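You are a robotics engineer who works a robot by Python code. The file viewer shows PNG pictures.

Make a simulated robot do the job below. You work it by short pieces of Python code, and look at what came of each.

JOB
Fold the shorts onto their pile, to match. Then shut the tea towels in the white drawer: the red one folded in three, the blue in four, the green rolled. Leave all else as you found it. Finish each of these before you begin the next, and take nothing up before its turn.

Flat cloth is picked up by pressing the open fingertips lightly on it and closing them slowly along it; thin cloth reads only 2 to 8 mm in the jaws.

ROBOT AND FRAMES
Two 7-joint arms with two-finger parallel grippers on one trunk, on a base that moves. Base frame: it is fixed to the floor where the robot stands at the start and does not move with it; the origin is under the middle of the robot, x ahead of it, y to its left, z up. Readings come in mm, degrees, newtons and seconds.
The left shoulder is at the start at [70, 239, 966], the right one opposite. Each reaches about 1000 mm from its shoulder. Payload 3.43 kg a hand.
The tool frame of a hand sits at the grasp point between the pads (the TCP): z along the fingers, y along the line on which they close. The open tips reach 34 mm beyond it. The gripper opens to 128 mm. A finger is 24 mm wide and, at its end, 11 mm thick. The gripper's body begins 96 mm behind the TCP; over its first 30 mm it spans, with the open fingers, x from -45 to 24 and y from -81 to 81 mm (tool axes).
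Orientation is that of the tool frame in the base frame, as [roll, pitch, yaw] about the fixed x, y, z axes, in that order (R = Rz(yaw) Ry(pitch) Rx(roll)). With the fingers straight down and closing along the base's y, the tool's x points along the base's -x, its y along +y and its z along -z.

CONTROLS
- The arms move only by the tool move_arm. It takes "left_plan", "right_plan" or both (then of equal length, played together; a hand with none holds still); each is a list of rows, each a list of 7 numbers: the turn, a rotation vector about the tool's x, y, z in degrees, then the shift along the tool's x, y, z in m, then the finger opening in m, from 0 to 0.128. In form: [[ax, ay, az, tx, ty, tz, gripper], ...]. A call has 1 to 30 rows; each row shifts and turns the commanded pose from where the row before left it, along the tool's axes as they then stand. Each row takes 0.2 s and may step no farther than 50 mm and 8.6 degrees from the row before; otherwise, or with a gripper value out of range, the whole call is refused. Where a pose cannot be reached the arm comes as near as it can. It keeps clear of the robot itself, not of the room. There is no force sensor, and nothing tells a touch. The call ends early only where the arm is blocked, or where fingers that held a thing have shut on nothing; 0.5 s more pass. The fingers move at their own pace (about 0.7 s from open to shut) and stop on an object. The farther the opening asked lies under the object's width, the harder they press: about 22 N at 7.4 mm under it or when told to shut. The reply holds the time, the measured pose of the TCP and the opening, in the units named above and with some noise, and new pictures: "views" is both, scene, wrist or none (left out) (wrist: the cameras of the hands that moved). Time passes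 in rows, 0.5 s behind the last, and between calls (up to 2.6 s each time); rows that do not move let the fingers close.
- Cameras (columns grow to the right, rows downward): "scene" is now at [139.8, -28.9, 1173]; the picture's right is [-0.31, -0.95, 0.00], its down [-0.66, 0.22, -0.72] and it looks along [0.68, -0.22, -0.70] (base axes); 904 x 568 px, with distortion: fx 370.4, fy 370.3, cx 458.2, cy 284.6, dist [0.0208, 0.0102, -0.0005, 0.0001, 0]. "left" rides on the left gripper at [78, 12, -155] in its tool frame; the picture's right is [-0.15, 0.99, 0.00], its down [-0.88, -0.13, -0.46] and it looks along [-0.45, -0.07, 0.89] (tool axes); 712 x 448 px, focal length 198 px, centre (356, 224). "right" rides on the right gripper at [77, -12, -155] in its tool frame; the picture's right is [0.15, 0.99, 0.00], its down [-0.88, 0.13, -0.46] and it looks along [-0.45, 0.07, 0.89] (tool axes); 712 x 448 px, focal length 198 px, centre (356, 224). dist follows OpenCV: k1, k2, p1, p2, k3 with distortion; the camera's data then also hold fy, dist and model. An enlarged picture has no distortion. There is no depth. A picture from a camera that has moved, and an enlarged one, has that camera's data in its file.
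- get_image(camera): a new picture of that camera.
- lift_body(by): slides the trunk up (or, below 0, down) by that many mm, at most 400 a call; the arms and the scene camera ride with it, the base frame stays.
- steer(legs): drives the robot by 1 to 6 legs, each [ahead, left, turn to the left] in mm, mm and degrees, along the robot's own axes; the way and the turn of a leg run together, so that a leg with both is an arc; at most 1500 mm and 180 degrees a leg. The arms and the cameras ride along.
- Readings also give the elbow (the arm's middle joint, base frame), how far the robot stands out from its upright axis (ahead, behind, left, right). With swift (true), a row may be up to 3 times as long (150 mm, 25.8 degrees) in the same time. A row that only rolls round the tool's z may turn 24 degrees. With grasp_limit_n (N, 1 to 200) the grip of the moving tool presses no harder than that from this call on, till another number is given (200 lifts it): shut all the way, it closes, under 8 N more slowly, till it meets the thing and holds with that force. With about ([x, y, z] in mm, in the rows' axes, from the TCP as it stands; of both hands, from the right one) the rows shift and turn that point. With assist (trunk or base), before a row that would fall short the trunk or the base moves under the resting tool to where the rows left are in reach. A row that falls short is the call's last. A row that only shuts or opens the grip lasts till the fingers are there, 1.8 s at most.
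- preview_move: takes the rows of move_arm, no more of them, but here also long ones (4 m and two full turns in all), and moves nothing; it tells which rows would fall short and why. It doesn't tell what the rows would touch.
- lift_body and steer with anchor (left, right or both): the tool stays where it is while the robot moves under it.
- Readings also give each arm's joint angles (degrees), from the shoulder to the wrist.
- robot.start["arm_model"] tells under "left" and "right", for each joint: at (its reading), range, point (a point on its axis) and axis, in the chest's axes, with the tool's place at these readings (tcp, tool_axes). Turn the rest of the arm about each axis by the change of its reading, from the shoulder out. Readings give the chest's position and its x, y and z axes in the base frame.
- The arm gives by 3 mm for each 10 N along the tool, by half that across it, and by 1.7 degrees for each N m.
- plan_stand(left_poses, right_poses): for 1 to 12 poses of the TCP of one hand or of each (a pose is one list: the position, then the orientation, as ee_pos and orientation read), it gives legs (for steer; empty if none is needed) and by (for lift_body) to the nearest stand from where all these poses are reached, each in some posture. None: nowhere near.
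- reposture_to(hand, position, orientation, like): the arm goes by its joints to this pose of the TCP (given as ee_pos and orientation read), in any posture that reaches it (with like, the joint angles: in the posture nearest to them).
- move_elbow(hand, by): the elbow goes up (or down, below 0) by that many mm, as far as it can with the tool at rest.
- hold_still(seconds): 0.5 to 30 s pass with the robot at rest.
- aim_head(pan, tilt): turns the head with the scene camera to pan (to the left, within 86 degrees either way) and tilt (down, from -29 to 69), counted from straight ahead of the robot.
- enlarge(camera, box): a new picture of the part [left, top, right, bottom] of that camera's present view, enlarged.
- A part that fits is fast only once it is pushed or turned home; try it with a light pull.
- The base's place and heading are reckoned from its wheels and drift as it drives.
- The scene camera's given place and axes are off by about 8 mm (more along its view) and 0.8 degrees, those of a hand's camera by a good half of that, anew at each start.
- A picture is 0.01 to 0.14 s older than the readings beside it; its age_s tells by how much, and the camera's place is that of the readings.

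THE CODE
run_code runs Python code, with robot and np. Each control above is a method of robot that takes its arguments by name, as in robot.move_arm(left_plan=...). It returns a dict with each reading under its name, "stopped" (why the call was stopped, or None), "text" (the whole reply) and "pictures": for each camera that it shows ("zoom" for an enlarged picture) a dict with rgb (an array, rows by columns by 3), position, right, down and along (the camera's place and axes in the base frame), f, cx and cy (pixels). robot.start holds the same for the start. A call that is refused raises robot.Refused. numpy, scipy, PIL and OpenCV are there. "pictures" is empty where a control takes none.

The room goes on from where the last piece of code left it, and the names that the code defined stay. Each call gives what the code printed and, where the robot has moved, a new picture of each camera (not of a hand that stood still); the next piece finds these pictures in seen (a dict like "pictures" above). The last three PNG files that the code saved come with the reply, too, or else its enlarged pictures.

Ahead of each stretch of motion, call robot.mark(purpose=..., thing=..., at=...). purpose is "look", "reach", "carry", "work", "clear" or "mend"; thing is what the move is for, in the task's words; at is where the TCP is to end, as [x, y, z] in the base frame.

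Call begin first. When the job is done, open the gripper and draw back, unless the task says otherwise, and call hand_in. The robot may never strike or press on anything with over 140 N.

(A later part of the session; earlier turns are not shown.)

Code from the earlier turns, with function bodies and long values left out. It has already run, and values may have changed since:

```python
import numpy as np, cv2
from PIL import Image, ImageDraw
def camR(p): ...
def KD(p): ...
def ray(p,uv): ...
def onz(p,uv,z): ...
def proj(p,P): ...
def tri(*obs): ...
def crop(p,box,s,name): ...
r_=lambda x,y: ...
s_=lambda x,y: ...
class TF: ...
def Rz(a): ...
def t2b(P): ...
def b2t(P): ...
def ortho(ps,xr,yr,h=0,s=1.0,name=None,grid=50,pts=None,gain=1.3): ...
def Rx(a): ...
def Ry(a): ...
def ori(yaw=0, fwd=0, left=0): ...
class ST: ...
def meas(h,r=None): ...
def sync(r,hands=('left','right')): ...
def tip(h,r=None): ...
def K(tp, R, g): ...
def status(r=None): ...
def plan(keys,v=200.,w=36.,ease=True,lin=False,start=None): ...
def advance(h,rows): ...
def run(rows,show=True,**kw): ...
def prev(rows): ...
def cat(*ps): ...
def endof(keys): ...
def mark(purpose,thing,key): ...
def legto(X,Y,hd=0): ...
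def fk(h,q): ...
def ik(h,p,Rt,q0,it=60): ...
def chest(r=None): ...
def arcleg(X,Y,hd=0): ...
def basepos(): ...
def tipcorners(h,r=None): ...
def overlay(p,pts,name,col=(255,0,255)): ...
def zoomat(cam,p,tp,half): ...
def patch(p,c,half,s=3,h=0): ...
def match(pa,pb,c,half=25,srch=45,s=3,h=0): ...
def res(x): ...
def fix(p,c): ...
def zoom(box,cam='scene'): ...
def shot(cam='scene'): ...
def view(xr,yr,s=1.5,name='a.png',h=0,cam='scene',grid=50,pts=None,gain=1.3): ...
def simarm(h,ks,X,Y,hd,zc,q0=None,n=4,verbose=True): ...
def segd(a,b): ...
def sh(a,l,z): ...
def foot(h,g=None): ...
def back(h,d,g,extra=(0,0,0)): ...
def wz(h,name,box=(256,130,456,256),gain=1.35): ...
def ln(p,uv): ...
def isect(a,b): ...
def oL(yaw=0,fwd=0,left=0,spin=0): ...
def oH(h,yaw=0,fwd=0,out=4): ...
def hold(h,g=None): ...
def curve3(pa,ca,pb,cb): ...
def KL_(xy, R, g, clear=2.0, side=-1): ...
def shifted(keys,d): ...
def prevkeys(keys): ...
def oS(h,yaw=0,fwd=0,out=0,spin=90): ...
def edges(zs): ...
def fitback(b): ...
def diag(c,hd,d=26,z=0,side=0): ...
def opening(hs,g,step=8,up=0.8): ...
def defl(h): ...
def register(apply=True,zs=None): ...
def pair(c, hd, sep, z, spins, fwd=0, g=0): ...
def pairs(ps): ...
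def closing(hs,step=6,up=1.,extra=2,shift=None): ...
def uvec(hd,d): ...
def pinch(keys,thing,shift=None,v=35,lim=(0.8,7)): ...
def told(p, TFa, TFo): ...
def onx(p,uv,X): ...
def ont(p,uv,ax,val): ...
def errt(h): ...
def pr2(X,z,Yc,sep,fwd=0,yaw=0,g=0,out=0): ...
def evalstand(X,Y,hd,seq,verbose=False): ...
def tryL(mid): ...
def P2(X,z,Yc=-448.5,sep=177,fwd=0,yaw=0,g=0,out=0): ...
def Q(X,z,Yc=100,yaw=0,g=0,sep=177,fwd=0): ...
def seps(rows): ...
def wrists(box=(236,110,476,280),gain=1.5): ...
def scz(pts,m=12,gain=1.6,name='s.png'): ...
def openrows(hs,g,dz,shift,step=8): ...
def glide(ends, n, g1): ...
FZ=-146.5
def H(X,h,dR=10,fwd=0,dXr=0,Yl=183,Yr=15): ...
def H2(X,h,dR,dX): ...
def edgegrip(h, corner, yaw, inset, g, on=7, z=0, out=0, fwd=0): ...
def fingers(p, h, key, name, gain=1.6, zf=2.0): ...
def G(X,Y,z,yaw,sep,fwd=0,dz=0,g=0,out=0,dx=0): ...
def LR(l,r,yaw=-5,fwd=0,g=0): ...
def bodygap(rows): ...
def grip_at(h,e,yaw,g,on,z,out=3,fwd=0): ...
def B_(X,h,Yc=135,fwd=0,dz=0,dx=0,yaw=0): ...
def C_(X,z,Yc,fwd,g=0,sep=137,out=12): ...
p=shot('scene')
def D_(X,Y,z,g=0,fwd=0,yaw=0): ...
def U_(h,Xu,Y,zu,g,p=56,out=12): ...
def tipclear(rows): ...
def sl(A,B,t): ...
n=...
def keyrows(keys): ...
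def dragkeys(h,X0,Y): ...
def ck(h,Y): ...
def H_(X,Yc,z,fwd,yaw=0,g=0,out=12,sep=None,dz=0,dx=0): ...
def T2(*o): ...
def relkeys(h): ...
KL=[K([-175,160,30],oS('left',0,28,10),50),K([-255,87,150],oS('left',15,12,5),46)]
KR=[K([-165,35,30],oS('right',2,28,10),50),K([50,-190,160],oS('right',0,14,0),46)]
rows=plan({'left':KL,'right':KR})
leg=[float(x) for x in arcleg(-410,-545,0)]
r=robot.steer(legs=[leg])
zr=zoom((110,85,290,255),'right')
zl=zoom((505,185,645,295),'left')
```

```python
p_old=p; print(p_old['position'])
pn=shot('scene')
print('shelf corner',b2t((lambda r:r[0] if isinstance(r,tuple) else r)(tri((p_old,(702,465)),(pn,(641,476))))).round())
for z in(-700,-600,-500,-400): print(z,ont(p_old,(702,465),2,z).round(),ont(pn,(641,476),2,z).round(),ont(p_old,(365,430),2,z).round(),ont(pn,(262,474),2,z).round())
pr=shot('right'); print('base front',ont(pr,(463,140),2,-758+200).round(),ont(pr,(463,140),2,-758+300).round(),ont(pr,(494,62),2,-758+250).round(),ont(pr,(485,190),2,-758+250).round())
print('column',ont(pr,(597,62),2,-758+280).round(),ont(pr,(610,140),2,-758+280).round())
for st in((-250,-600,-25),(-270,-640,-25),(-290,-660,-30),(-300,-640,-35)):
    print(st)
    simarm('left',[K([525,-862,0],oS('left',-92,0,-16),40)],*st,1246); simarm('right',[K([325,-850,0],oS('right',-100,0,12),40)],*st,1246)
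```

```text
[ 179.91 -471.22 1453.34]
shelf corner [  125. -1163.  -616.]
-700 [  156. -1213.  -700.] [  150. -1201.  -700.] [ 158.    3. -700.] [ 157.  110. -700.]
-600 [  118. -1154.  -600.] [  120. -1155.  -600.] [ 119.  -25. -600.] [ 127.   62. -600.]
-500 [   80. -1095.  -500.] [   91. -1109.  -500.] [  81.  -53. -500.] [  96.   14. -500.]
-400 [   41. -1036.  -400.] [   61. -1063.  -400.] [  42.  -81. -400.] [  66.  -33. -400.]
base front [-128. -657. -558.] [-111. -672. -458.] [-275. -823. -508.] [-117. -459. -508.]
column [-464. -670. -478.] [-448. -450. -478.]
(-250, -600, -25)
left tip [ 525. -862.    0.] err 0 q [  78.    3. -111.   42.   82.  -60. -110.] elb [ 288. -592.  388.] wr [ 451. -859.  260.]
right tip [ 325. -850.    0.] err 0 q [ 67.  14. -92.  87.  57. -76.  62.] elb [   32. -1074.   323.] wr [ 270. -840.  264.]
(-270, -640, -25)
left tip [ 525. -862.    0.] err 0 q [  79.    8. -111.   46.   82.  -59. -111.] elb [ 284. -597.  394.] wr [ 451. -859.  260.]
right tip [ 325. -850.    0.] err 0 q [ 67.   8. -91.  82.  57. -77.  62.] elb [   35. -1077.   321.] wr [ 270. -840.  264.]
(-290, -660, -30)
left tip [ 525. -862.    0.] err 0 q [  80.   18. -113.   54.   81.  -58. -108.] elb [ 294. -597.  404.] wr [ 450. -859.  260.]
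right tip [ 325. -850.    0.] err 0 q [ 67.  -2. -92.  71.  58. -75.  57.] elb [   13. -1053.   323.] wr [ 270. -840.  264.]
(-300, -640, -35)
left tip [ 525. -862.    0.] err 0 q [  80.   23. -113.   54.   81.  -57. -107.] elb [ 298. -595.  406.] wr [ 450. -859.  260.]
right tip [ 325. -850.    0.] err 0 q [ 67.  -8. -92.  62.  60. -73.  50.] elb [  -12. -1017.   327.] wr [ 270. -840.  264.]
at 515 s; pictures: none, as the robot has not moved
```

```python
ST2=(-295,-640,-33)
(bx,by),hd=basepos()
def fromstand(k,st):
    # the pose that key k (meant for stand st) has, base-relative, at the present stand
    (bx,by),hd=basepos(); t=b2t(k[0]+34*k[1][:,2]); Rt=Rz(-TF.ang)@k[1]; d=Rz(hd-st[2])
    t2=d@(t-np.array([st[0],st[1],0]))+np.array([bx,by,0]); Rn=Rz(TF.ang)@d@Rt
    return (t2b(t2)-34*Rn[:,2],Rn,k[2])
hl=K([470,-800,95],oS('left',-85,0,-16),38); hr=K([295,-850,85],oS('right',-100,0,8),36)
simarm('left',[hl,K([522,-862,3],oS('left',-99,0,-18),36)],*ST2,1246); simarm('right',[hr,K([362,-855,3],oS('right',-102,0,8),36)],*ST2,1246)
kl,kr=fromstand(hl,ST2),fromstand(hr,ST2)
for k in(kl,kr): print(b2t(k[0]+34*k[1][:,2]).round())
simarm('left',[kl],bx,by,hd,1246); simarm('right',[kr],bx,by,hd,1246)
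rows=plan({'left':[kl],'right':[kr]}); pv=prev(rows); print(bodygap(rows))
```

```text
left tip [ 470. -800.   95.] err 0 q [  91.   33. -114.   83.   76.  -67.  -86.] elb [ 320. -503.  482.] wr [ 396. -806.  355.]
left tip [ 522. -862.    3.] err 0 q [  80.   22. -113.   58.   78.  -55. -110.] elb [ 301. -579.  409.] wr [ 440. -849.  260.]
right tip [ 295. -850.   85.] err 0 q [ 74.  -2. -89.  77.  68. -83.  56.] elb [    1. -1062.   375.] wr [ 258. -844.  352.]
right tip [ 362. -855.    3.] err 0 q [ 69. -13. -91.  47.  67. -73.  42.] elb [  22. -978.  343.] wr [ 325. -847.  270.]
[ 321. -267.   95.]
[ 201. -404.   85.]
left tip [ 321. -267.   95.] err 0 q [  91.   33. -114.   83.   76.  -67.  -86.] elb [ 33. -99. 482.] wr [ 262. -313.  355.]
right tip [ 201. -404.   85.] err 0 q [ 74.  -2. -89.  77.  68. -83.  56.] elb [  70. -743.  375.] wr [ 167. -419.  352.]
10 rows: every row is in reach
21.0
at 515 s; pictures: scene
```

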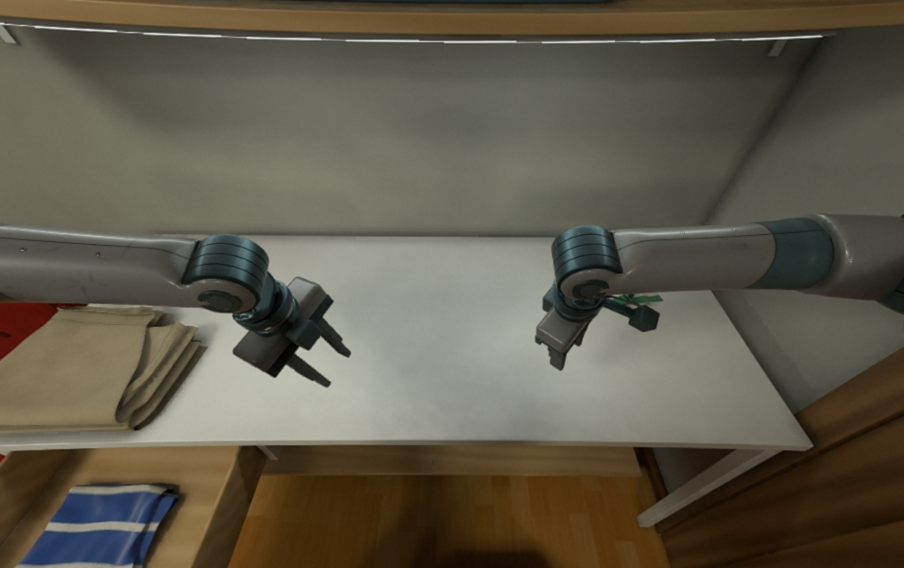

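```python
hl=K([470,-790,62],oS('left',-88,0,-17),38); hr=K([280,-830,62],oS('right',-100,0,16),36)
simarm('left',[hl],*ST2,1246); simarm('right',[hr,K([362,-855,3],oS('right',-102,0,17),36)],*ST2,1246)
kl,kr=fromstand(hl,ST2),fromstand(hr,ST2)
rows=plan({'left':[kl],'right':[kr]}); pv=prev(rows); print(bodygap(rows))
if 'every row' in pv['text'] and bodygap(rows)>30:
    mark('reach','green tea towel',hr); r=run(rows)
    leg=[float(x) for x in arcleg(*ST2)]; print(leg)
```

```text
left tip [ 470. -790.   62.] err 0 q [  88.   34. -115.   84.   73.  -64.  -87.] elb [ 320. -496.  466.] wr [ 391. -793.  320.]
right tip [ 280. -830.   62.] err 0 q [ 70.   0. -91.  87.  56. -81.  66.] elb [  -15. -1072.   346.] wr [ 207. -817.  322.]
right tip [ 362. -855.    3.] err 0 q [ 67.  -7. -92.  61.  56. -70.  53.] elb [    4. -1015.   327.] wr [ 285. -839.  261.]
11 rows: every row is in reach
50.0
t 518.9 stopped None base [102.1, -614.0, -18.3] chest z 1244.0
left tip [ 315.32 -258.52   62.1 ] dir [0.24, 0.17, -0.96] g 38.1 err [0.2  0.02 0.09] elb [ 30.84 -85.55 466.  ] q [  89.    34.9 -114.5   86.7   71.5  -65.1  -84.9]
right tip [ 177.42 -396.62   62.18] dir [0.25, 0.11, -0.96] g 35.3 err [-0.35 -0.86  0.22] elb [  67.31 -763.59  342.  ] q [ 70.3   1.5 -90.5  90.   55.6 -82.3  66.7]
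[135.55534256270818, -54.6047698629045, -33.06348926027064]
at 519 s; pictures: scene, right, left
```

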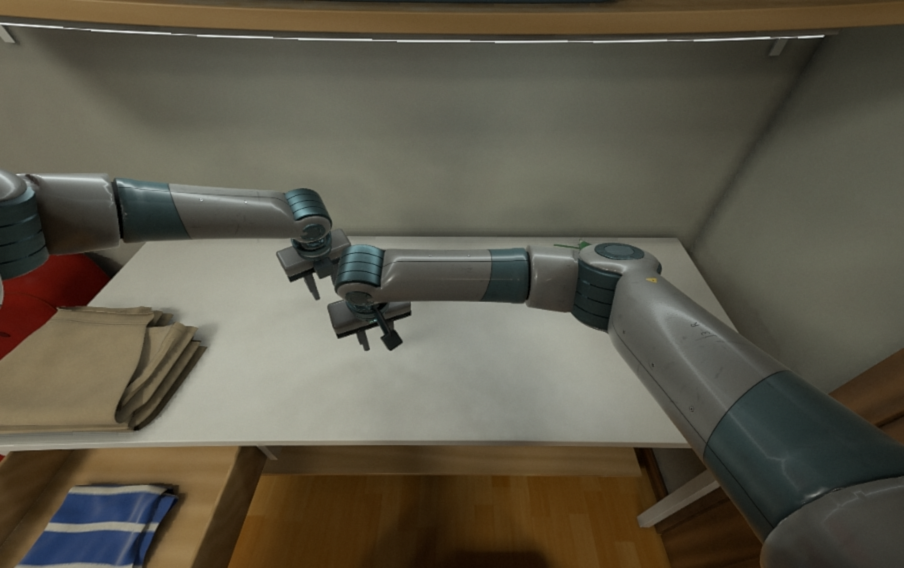

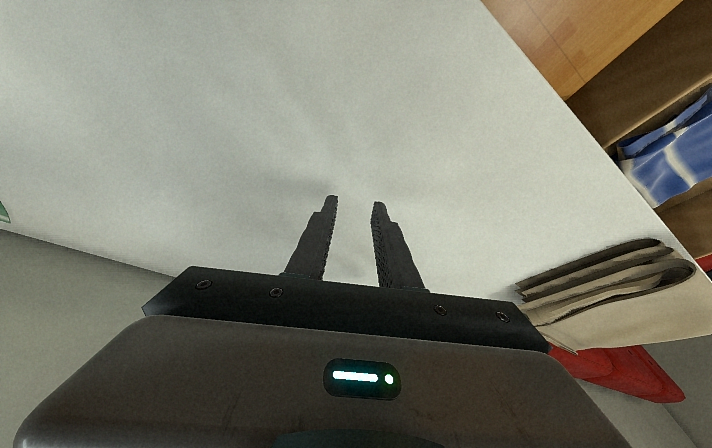

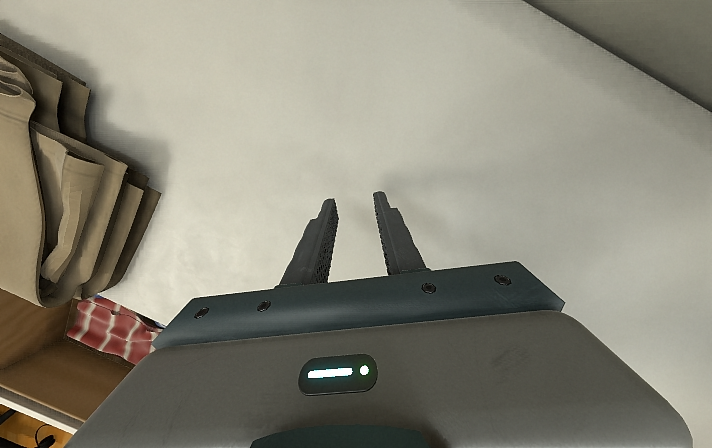

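```python
r=robot.steer(legs=[leg]); sync(r); status(r); print(basepos())
zl,zr=wrists((196,60,516,280)); view((280,620),(-1130,-770),s=2.2,name='a.png',h=3,gain=1.6,cam='left')
```

```text
t 521.6 stopped None base [183.8, -731.0, -50.8] chest z 1244.0
left tip [ 470.35 -782.04   62.1 ] dir [0.29, 0.01, -0.96] g 38.1 err [0. 0. 0.] elb [ 324.12 -483.42  466.  ] q [  89.    34.9 -114.5   86.8   71.5  -65.1  -84.8]
right tip [ 280.08 -824.46   62.28] dir [0.27, -0.04, -0.96] g 35.3 err [0. 0. 0.] elb [   -9.6  -1074.66   342.  ] q [ 70.3   1.6 -90.5  90.1  55.6 -82.3  66.7]
(array([-293.53, -635.76]), np.float64(-32.43651073972936))
at 522 s; pictures: scene, right, left, w.png, z.png, a.png
```

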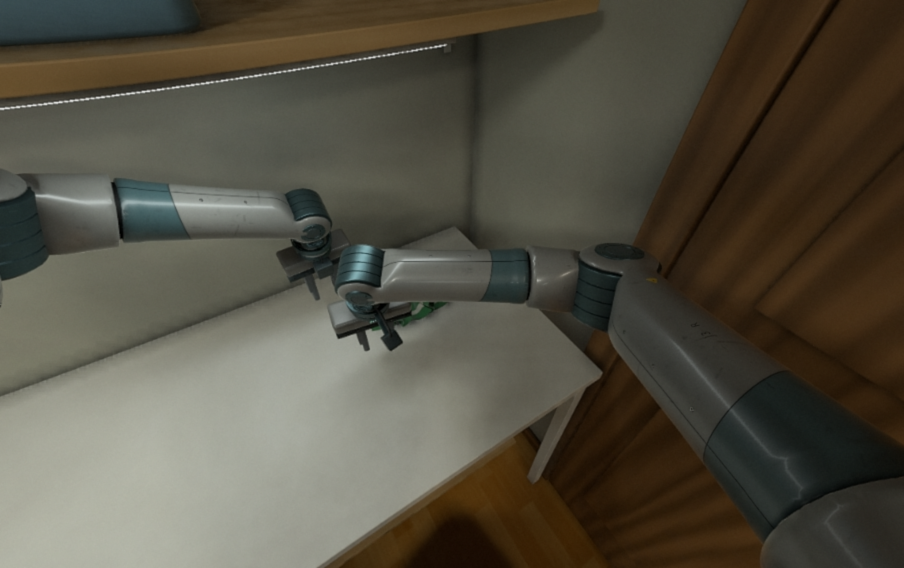

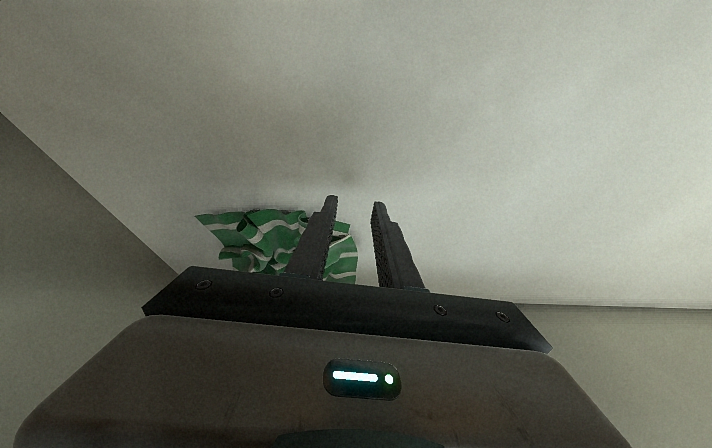

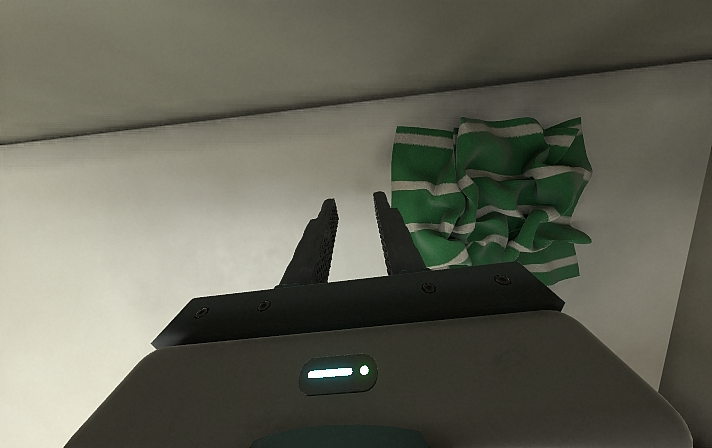

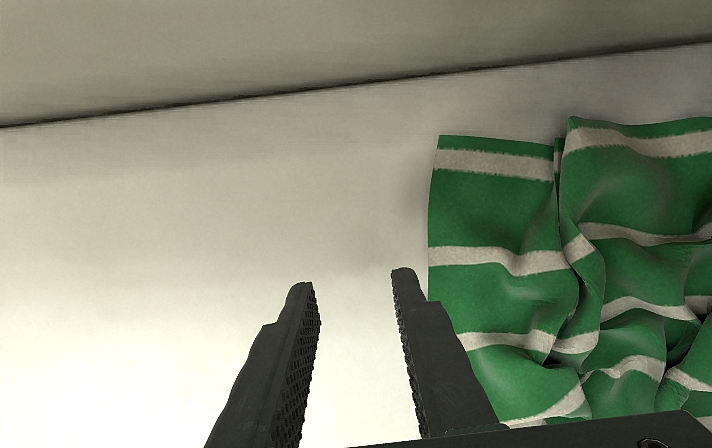

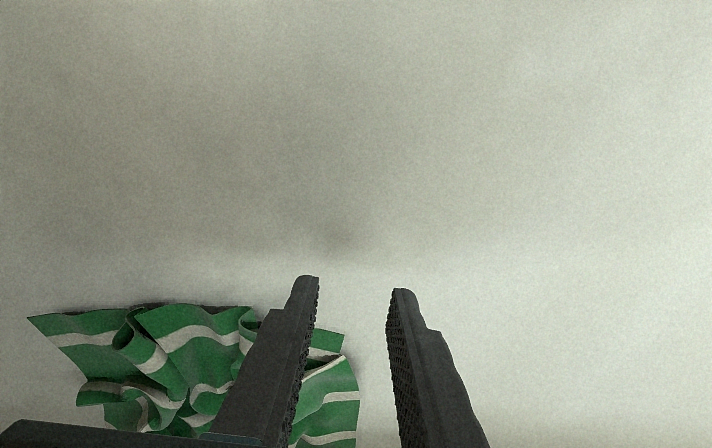

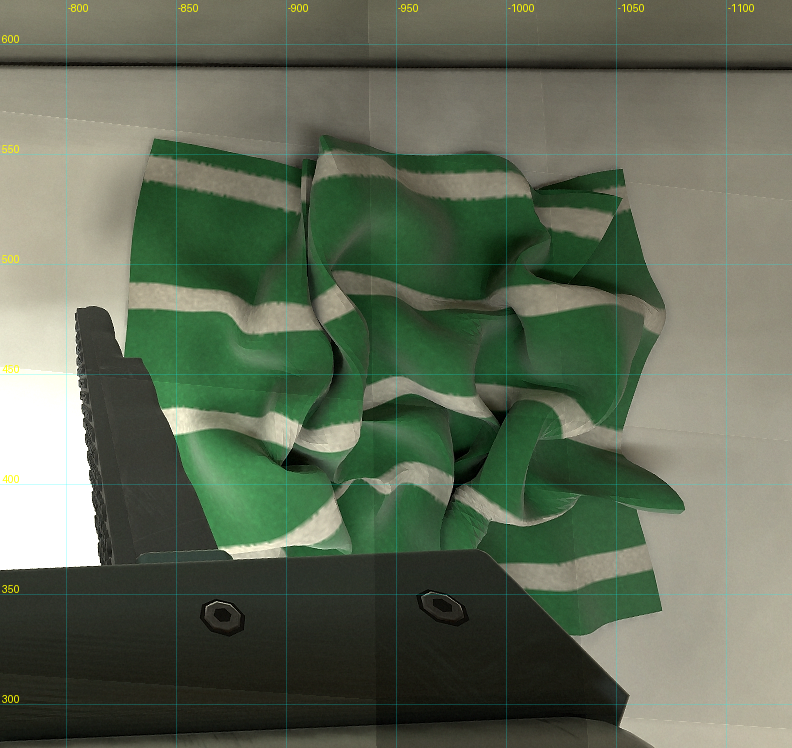

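```python
z2=zoom((290,205,375,262),'right'); Image.fromarray(np.clip(z2['rgb']*2.0,0,255).astype(np.uint8)).save('z.png')
print(ont(zr,(344,333),2,2).round(), ont(zr,(345,355),2,14).round(), ont(zr,(345,355),2,22).round(), ont(zr,(250,307),2,2).round())
zs=scz([[300,-800,0],[300,-950,0],[420,-950,30],[420,-800,30]],m=6,gain=2.2)
```

```text
[ 355. -836.    2.] [ 366. -835.   14.] [ 358. -834.   22.] [ 332. -902.    2.]
at 522 s; pictures: z.png, s.png
```

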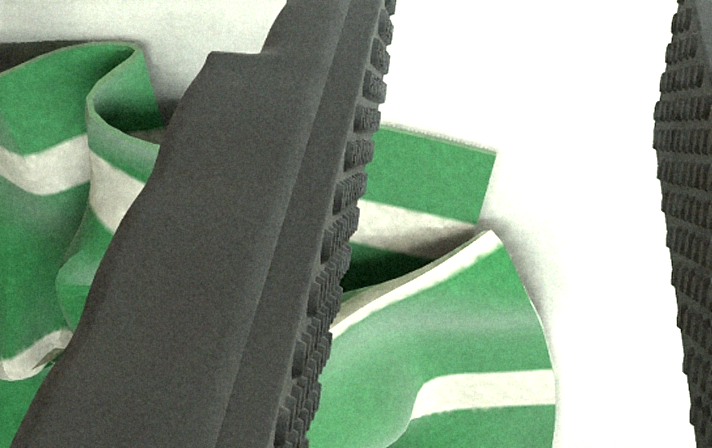

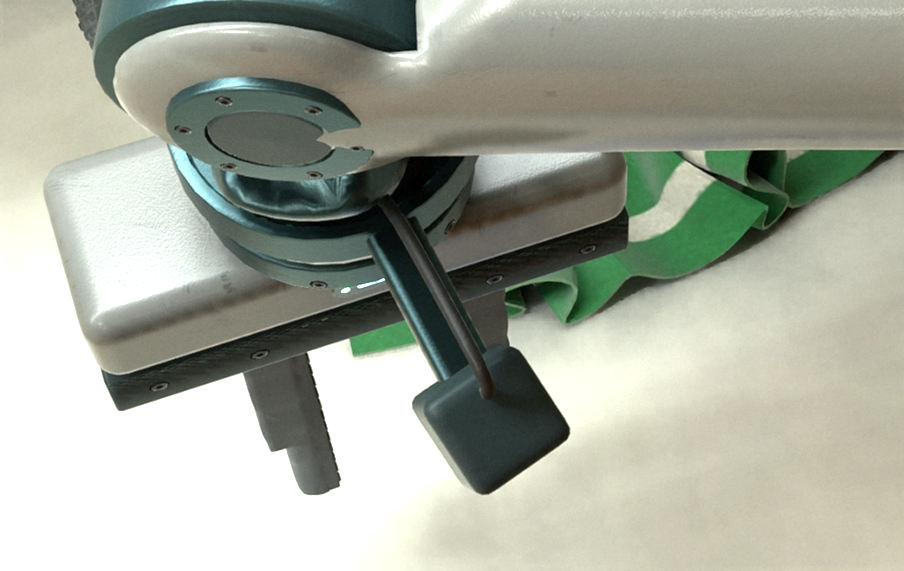

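```python
(bx,by),hd=basepos(); bp=((bx,by),hd)
KL=[K([518,-858,35],oS('left',-99,0,-17),38),K([525,-864,16],oS('left',-99,0,-17),38),K([525,-864,3.5],oS('left',-99,0,-17),38)]
KR=[K([335,-850,24],oS('right',-103,0,17),18),K([362,-858,12],oS('right',-103,0,17),16),K([367,-859,3.5],oS('right',-103,0,17),16)]
rows=plan({'left':KL,'right':KR},v=100); pv=prev(rows); print(bodygap(rows))
if 'every row' in pv['text'] and bodygap(rows)>25:
    mark('reach','green tea towel',KL[-1]); r=run(rows)
    zl,zr=wrists((276,130,456,250),gain=2.2)
```

```text
8 rows: every row is in reach
28.0
t 523.8 stopped None base [183.7, -731.0, -50.8] chest z 1243.7
left tip [ 525.1  -863.91    6.12] dir [0.29, -0.04, -0.96] g 38.1 err [-0.02  0.02  2.59] elb [ 304.72 -577.31  411.  ] q [  81.2   21.7 -112.2   58.4   78.3  -56.7 -110.8]
right tip [ 366.86 -858.94    6.73] dir [0.28, -0.06, -0.96] g 15.4 err [ 0.02 -0.01  3.29] elb [    9.12 -1023.14   326.  ] q [ 67.9  -5.7 -90.5  63.7  55.5 -71.6  54.5]
at 524 s; pictures: scene, right, left, w.png, z.png
```

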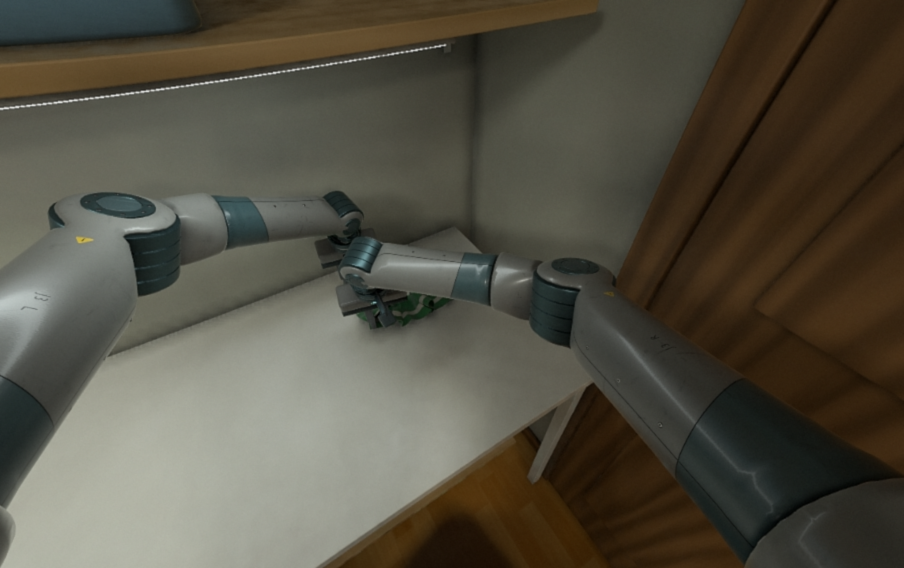

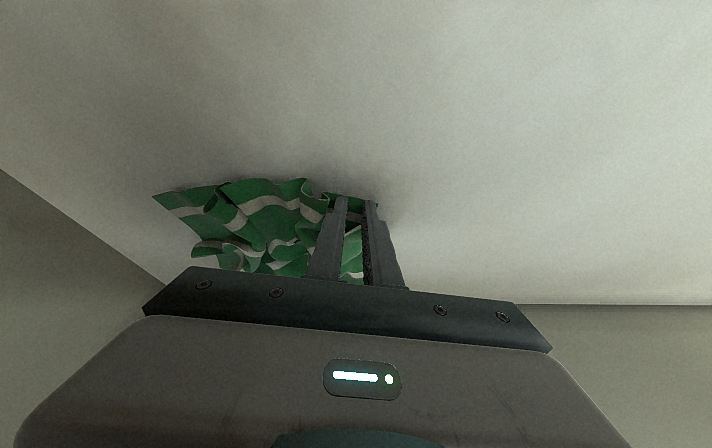

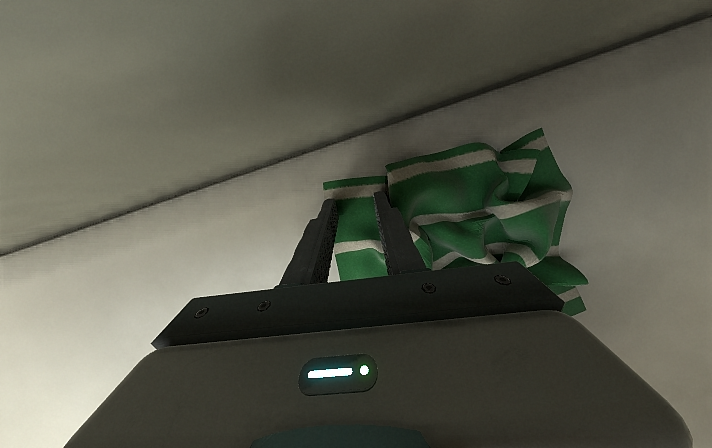

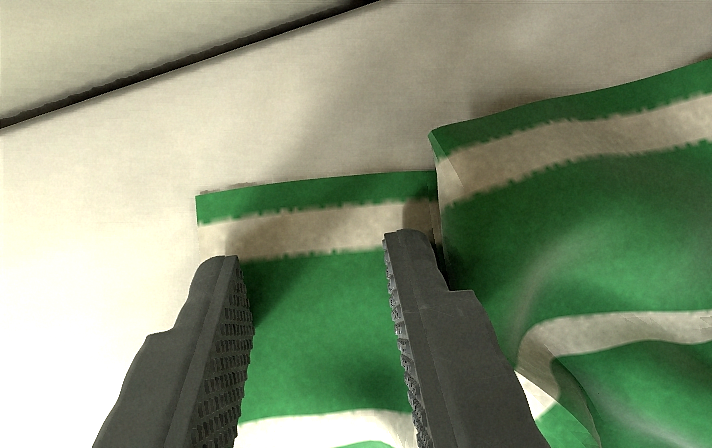

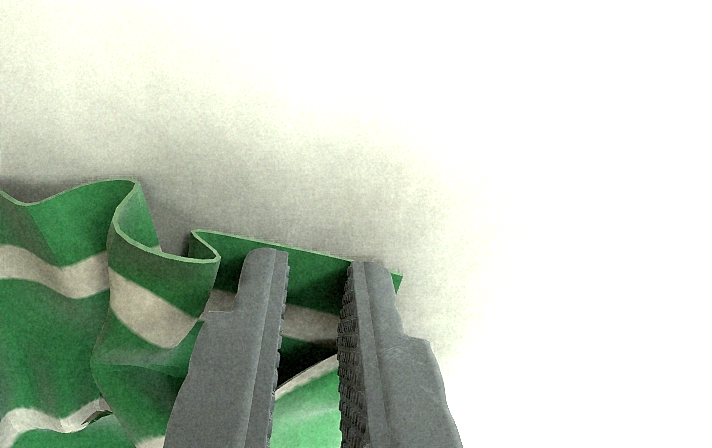

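```python
KL=[K([512,-848,3.2],oS('left',-96,0,-16),38),K([490,-810,2.2],oS('left',-87,0,-11),38),K([470,-770,1.2],oS('left',-79,0,-6),38)]
KR=[K([322,-850,1.6],oS('right',-98,0,9),16),K([278,-836,1],oS('right',-88,0,5),16),K([250,-818,1],oS('right',-79,0,5),16)]
rows=plan({'left':KL,'right':KR},v=80); pv=prev(rows); print(bodygap(rows),seps(rows))
simarm('left',KL,*bp[0],bp[1],1246); simarm('right',KR,*bp[0],bp[1],1246)
if 'every row' in pv['text'] and bodygap(rows)>25:
    mark('work','green tea towel',KL[-1]); r=run(rows)
    zl,zr=wrists((236,110,516,280),gain=2.0)
```

```text
10 rows: every row is in reach
30.0 (np.float64(164.0), np.float64(225.2))
left tip [ 512. -848.    3.] err 0 q [  80.   23. -112.   59.   79.  -57. -108.] elb [ 302. -568.  410.] wr [ 438. -840.  263.]
left tip [ 490. -810.    2.] err 0 q [  81.   27. -112.   65.   82.  -61. -100.] elb [ 309. -538.  416.] wr [ 438. -813.  267.]
left tip [ 470. -770.    1.] err 0 q [  81.   32. -111.   70.   85.  -63.  -95.] elb [ 314. -500.  419.] wr [ 442. -776.  270.]
right tip [ 322. -850.    2.] err 0 q [ 67.  -5. -90.  65.  62. -76.  48.] elb [    1. -1027.   327.] wr [ 280. -844.  268.]
right tip [ 278. -836.    1.] err 0 q [ 67.  -2. -92.  72.  65. -79.  42.] elb [   -7. -1044.   325.] wr [ 254. -837.  270.]
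right tip [ 250. -818.    1.] err 0 q [ 67.  -0. -93.  79.  65. -79.  39.] elb [  -14. -1055.   323.] wr [ 227. -823.  270.]
t 526.2 stopped None base [183.8, -731.0, -50.8] chest z 1242.8
left tip [ 470.17 -771.68    3.91] dir [0.11, 0.02, -0.99] g 37.8 err [-0.54 -1.61  2.69] elb [ 319.68 -495.43  423.  ] q [  82.2   33.1 -111.    73.1   83.8  -63.4  -92.6]
right tip [ 251.81 -819.1     4.45] dir [0.09, 0.02, -1.0] g 15.7 err [ 1.2  -1.59  3.43] elb [  -11.8 -1061.7   321. ] q [ 67.7   0.2 -92.7  81.7  64.6 -80.2  40.3]
at 526 s; pictures: scene, right, left, w.png, z.png
```

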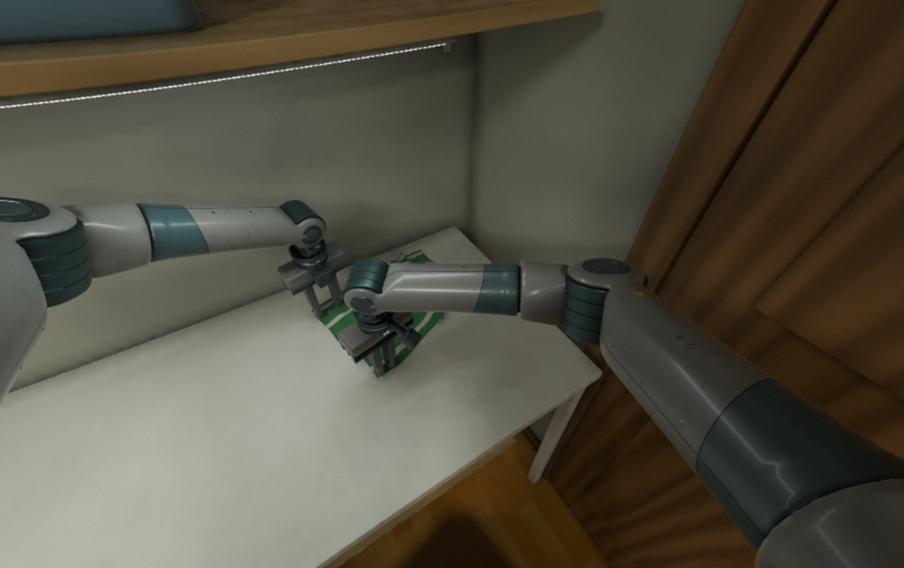

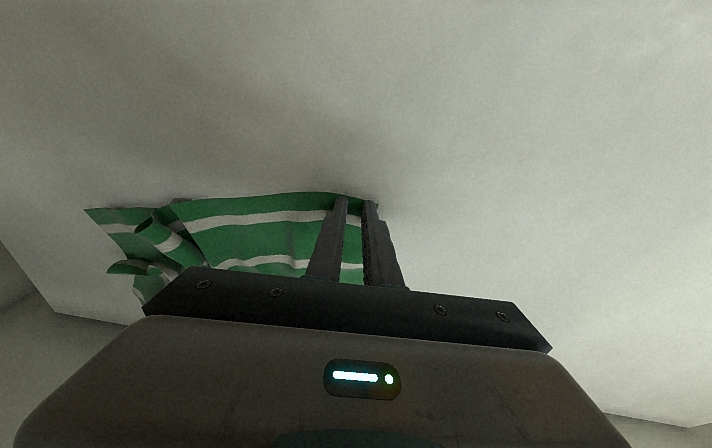

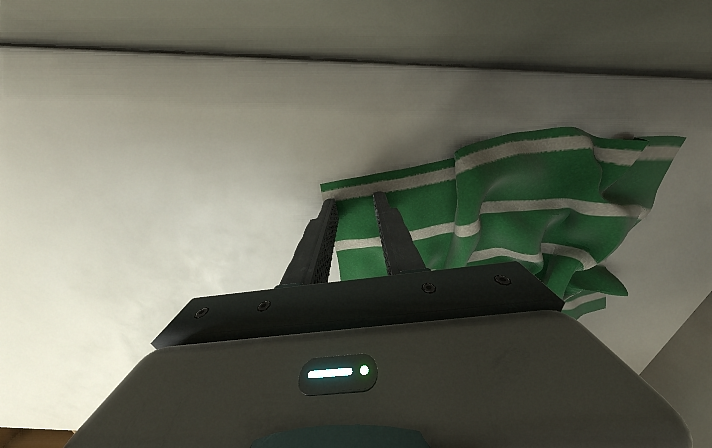

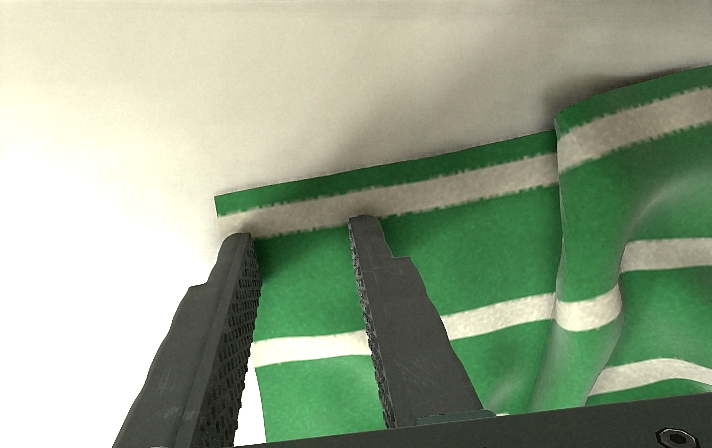

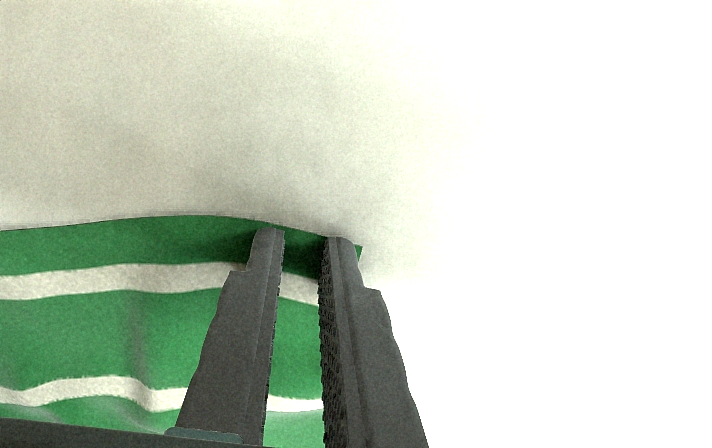

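```python
pf=ont(zl,(215,196),2,2); pn_=ont(zr,(363,246),2,2)
es=[ont(zl,(252,345),2,2),ont(zl,(267,435),2,2),ont(zr,(322,400),2,2),ont(zr,(322,440),2,2)]
print(pf.round(),pn_.round(),np.linalg.norm(pf-pn_).round(),[e.round().tolist() for e in es])
d=(pf-pn_)[:2]; d/=np.linalg.norm(d); yaw=np.degrees(np.arctan2(d[1],d[0]))-90; print('yaw',yaw)
n=uvec(yaw)[:2] if True else None
for e in es+[np.array([470.2,-771.7,0]),np.array([251.8,-819.1,0])]: print('along',((e-pn_)[:2]@d).round(1),'in',((e-pn_)[:2]@n).round(1))
print('near hem',[ont(zr,uv,2,2).round().tolist() for uv in((283,224),(190,215),(60,225))])
```

```text
[ 490. -737.    2.] [ 239. -797.    2.] 259.0 [[426.0, -752.0, 2.0], [378.0, -759.0, 2.0], [323.0, -784.0, 2.0], [349.0, -774.0, 2.0]]
yaw -76.55467508288012
Traceback (most recent call last):
  File "code237", line 5, in <module>
    n=uvec(yaw)[:2] if True else None
      ~~~~^^^^^
TypeError: uvec() missing 1 required positional argument: 'd'
at 526 s; pictures: none, as the robot has not moved
```

```python
n=uvec(yaw,1)[:2]
for e in es+[np.array([470.2,-771.7,0]),np.array([251.8,-819.1,0])]: print('along',((e-pn_)[:2]@d).round(1),'in',((e-pn_)[:2]@n).round(1))
for uv in((283,224),(190,215),(60,225)):
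    e=ont(zr,uv,2,2); print('hem',((e-pn_)[:2]@d).round(1),((e-pn_)[:2]@n).round(1))
for uv in((350,168),(550,131)):
    e=ont(zl,uv,2,2); print('farhem',((e-pn_)[:2]@d).round(1),((e-pn_)[:2]@n).round(1))
for z,uv in((zl,(256,352)),(zl,(219,226)),(zr,(300,404)),(zr,(300,288))):
    e=ont(z,uv,2,2); print('stripe',((e-pn_)[:2]@d).round(1))
```

```text
along 192.3 in -0.9
along 144.8 in -5.0
along 85.0 in 6.3
along 112.8 in 2.9
along 231.1 in 29.0
along 7.6 in 24.3
hem -6.0 32.8
hem -5.8 69.3
hem 4.2 120.9
farhem 258.8 53.7
farhem 257.7 128.6
stripe 188.6
stripe 246.6
stripe 88.9
stripe 22.5
at 526 s; pictures: none, as the robot has not moved
```

```python
c=pn_[:2]+24*d+30.5*n; cl=np.array([470,-770.])
KR=[K([251,-818,11],oS('right',-79,0,5),26),K([c[0],c[1],11],oS('right',-77,0,4),38),K([c[0],c[1],0.5],oS('right',-77,0,4),38)]
mark('reach','green tea towel',KR[-1]); r=run(plan({'right':KR},v=60),show=False); print(errt('right').round(1),errt('left').round(1))
zr=zoom((296,150,416,240),'right'); Image.fromarray(np.clip(zr['rgb']*2.0,0,255).astype(np.uint8)).save('s.png')
e1=cl+9*n; e2=c+9*n
r=run(glide({'left':K([e1[0],e1[1],0.6],oS('left',-78,0,-6),0),'right':K([e2[0],e2[1],0.5],oS('right',-77,0,4),0)},8,0.))
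zl,zr=wrists((296,150,416,240),gain=2.0)
```

```text
[-0.7  0.1  3.8] [-0.5 -1.   2.8]
t 529.6 stopped None base [183.8, -731.0, -50.8] chest z 1242.8
left tip [ 471.82 -778.16    4.01] dir [0.11, 0.02, -0.99] g 3.5 err [-0.26  0.62  3.39] elb [ 319.04 -503.02  421.  ] q [  82.    31.9 -110.6   71.4   84.2  -63.8  -92.1]
right tip [ 271.51 -828.31    4.28] dir [0.07, 0.02, -1.0] g 2.8 err [0.84 1.55 3.78] elb [   -2.93 -1050.32   326.  ] q [ 68.2  -1.7 -91.9  75.2  67.  -80.   33.2]
at 530 s; pictures: scene, right, left, s.png, w.png, z.png
```

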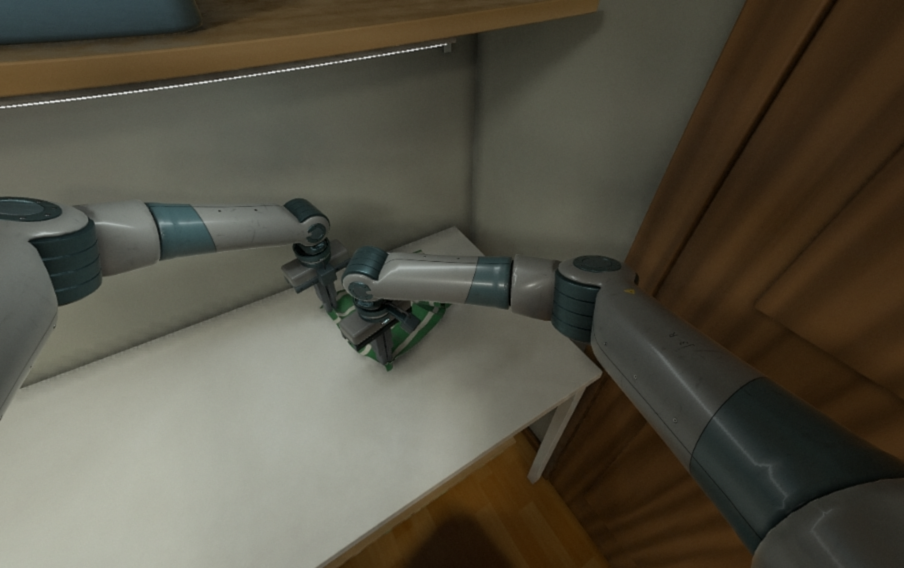

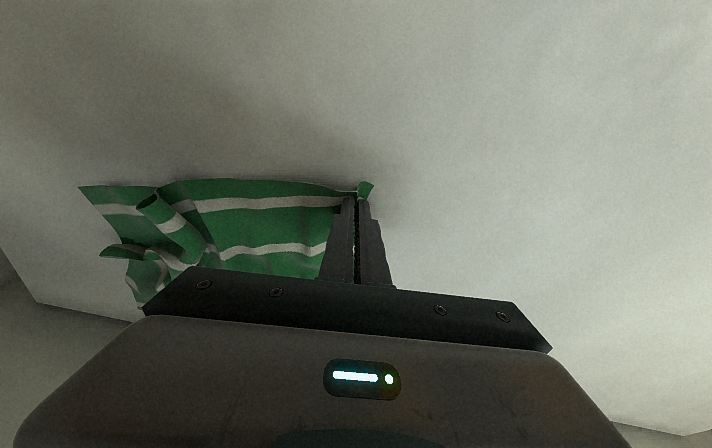

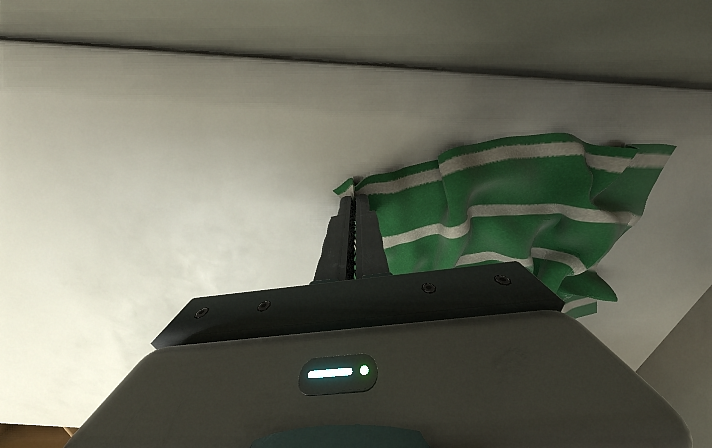

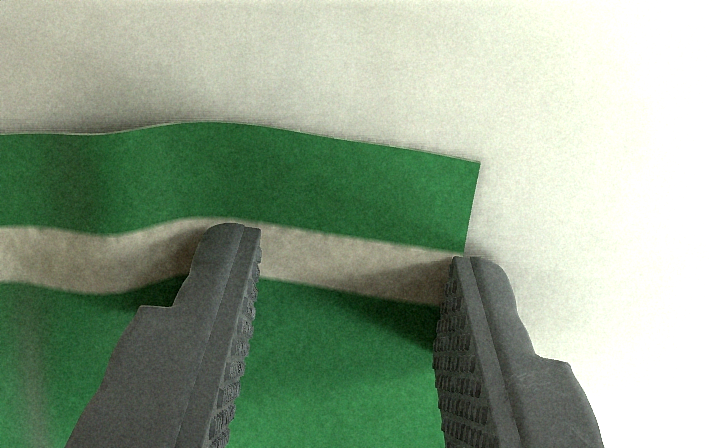

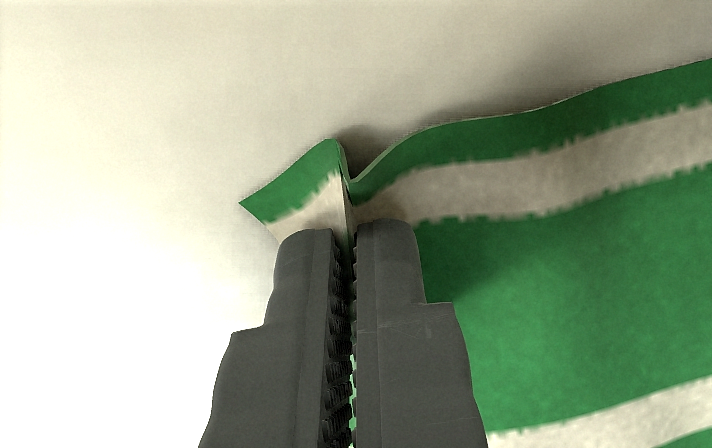

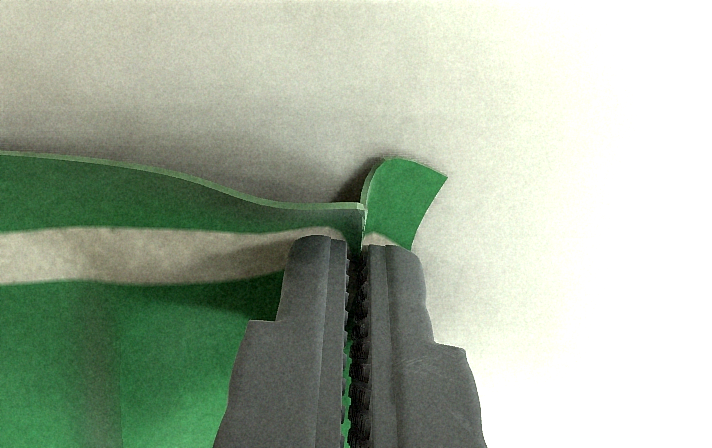

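```python
SG=216
def P_(X,Y,z,yaw=0,fwd=0,g=0,out=0,sep=None,dz=0,dx=0): return G(X,Y,z,yaw,sep or SG,fwd,dz=dz,g=g,out=out,dx=dx)
k0=(K([e1[0],e1[1],9],oS('left',-78,0,-6),0),K([e2[0],e2[1],9],oS('right',-77,0,4),0))
k1=(K([455,-765,45],oS('left',-72,0,-5),0),K([250,-831,45],oS('right',-72,0,4),0))
k2=(K([415,-750,62],oS('left',-60,0,-3),0),K([228,-858,62],oS('right',-60,0,3),0))
pk=pairs([k0,k1,k2]); rows=plan(pk,v=110); pv=prev(rows); print(bodygap(rows),seps(rows))
simarm('left',pk['left'],*bp[0],bp[1],1246); simarm('right',pk['right'],*bp[0],bp[1],1246)
if 'every row' in pv['text']:
    mark('carry','green tea towel',k2[0]); r=run(rows)
    zl,zr=wrists((236,110,516,280),gain=2.0)
```

```text
6 rows: every row is in reach
77.0 (np.float64(207.3), np.float64(215.9))
left tip [ 472. -779.    9.] err 0 q [  81.   31. -110.   69.   85.  -64.  -94.] elb [ 314. -508.  421.] wr [ 444. -785.  278.]
left tip [ 455. -765.   45.] err 0 q [  85.   35. -110.   76.   86.  -67.  -85.] elb [ 319. -482.  445.] wr [ 433. -772.  314.]
left tip [ 415. -750.   62.] err 0 q [  87.   38. -110.   86.   86.  -69.  -68.] elb [ 320. -455.  458.] wr [ 403. -757.  332.]
right tip [ 271. -830.    9.] err 0 q [ 68.  -2. -92.  73.  67. -80.  32.] elb [   -6. -1046.   331.] wr [ 253. -834.  278.]
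right tip [ 250. -831.   45.] err 0 q [ 71.   1. -91.  82.  69. -83.  31.] elb [  -11. -1070.   348.] wr [ 232. -837.  314.]
right tip [ 228. -858.   62.] err 0 q [ 73.   6. -91.  87.  72. -83.  20.] elb [  -24. -1101.   363.] wr [ 216. -865.  332.]
t 531.4 stopped None base [183.8, -731.0, -50.8] chest z 1244.4
left tip [ 414.92 -749.83   62.05] dir [0.05, 0.03, -1.0] g 2.8 err [-0.02  0.2   0.05] elb [ 323.53 -449.9   461.  ] q [  87.6   39.4 -110.2   88.7   85.3  -69.2  -66.7]
right tip [ 228.02 -857.44   62.65] dir [0.05, 0.02, -1.0] g 2.4 err [0.18 0.58 0.65] elb [  -21.03 -1106.91   364.  ] q [ 73.5   6.  -91.6  89.6  72.1 -83.8  22.1]
at 531 s; pictures: scene, right, left, w.png, z.png
```

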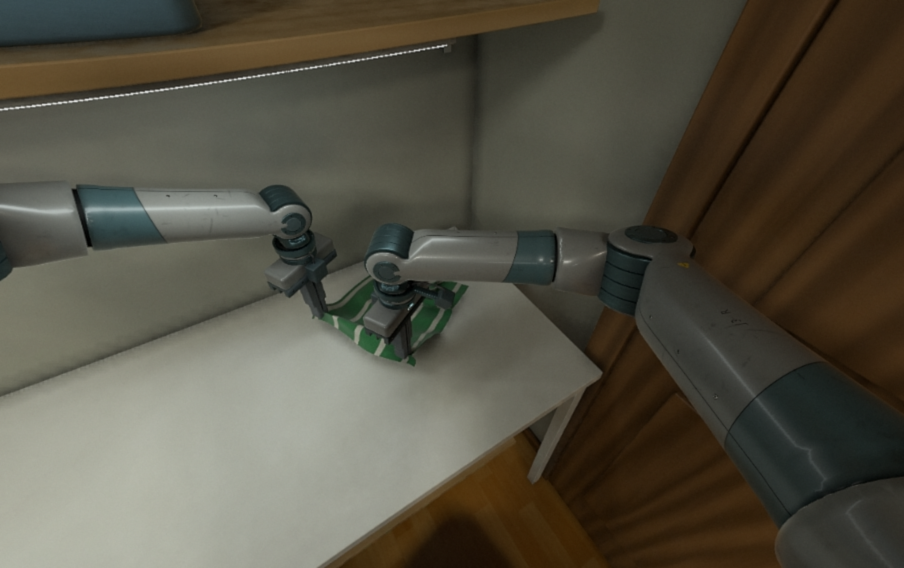

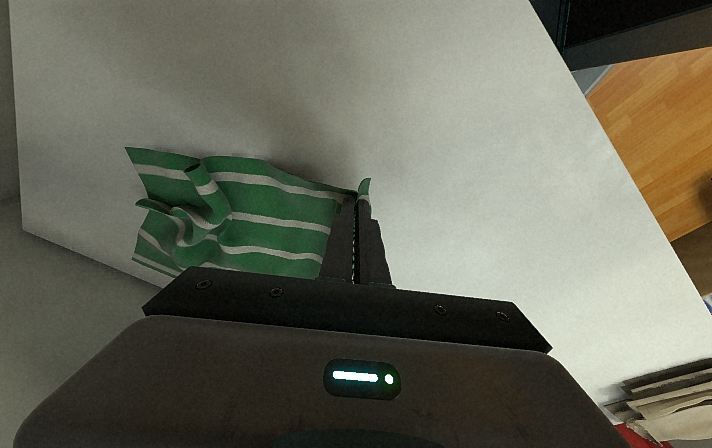

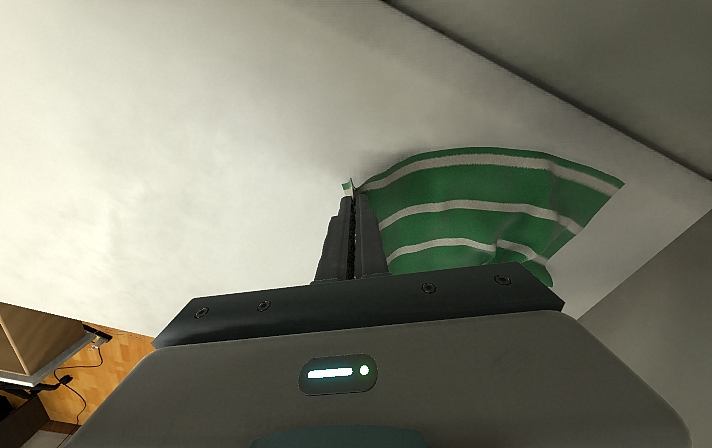

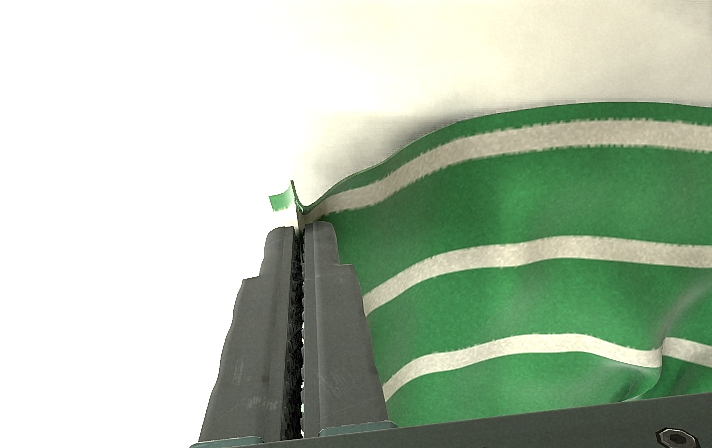

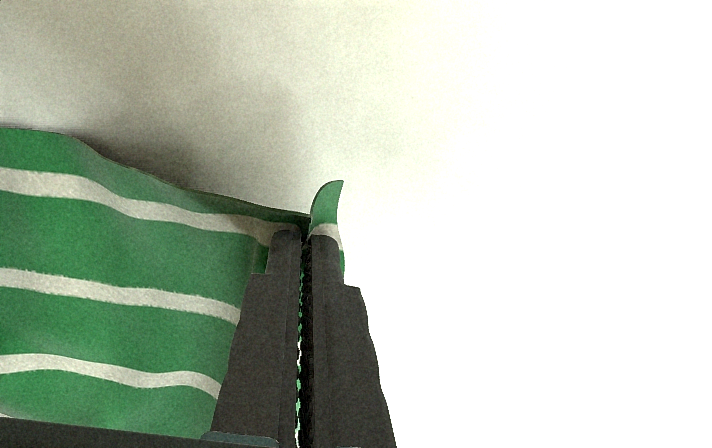

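```python
leg=[float(x) for x in arcleg(-470,-550,0)]; print(leg)
mark('carry','green tea towel',K([189,-267,62],oL(),0))
r=robot.steer(legs=[leg]); sync(r); status(r); print(basepos()); bp=basepos()
_=register(False)
```

```text
[-196.0055553546664, 33.510823387564734, 32.43651073972936]
t 533.8 stopped None base [49.7, -590.9, -18.4] chest z 1244.5
left tip [ 190.89 -267.47   62.75] dir [0.02, 0.05, -1.0] g 2.8 err [0. 0. 0.] elb [-45.34 -62.37 461.  ] q [  87.7   39.5 -110.2   88.7   85.3  -69.3  -66.7]
right tip [  90.37 -458.73   62.95] dir [0.03, 0.05, -1.0] g 2.4 err [0. 0. 0.] elb [  13.19 -803.69  364.  ] q [ 73.5   6.1 -91.5  89.7  72.1 -83.7  21.9]
(array([-464.94, -545.05]), np.float64(-0.03651073972936203))
back slope 0.0065 X0 596.1 n 35 span 925 dy [-9.09]
at 534 s; pictures: scene, right, left, 1298_zoom.png, 1299_zoom.png
```

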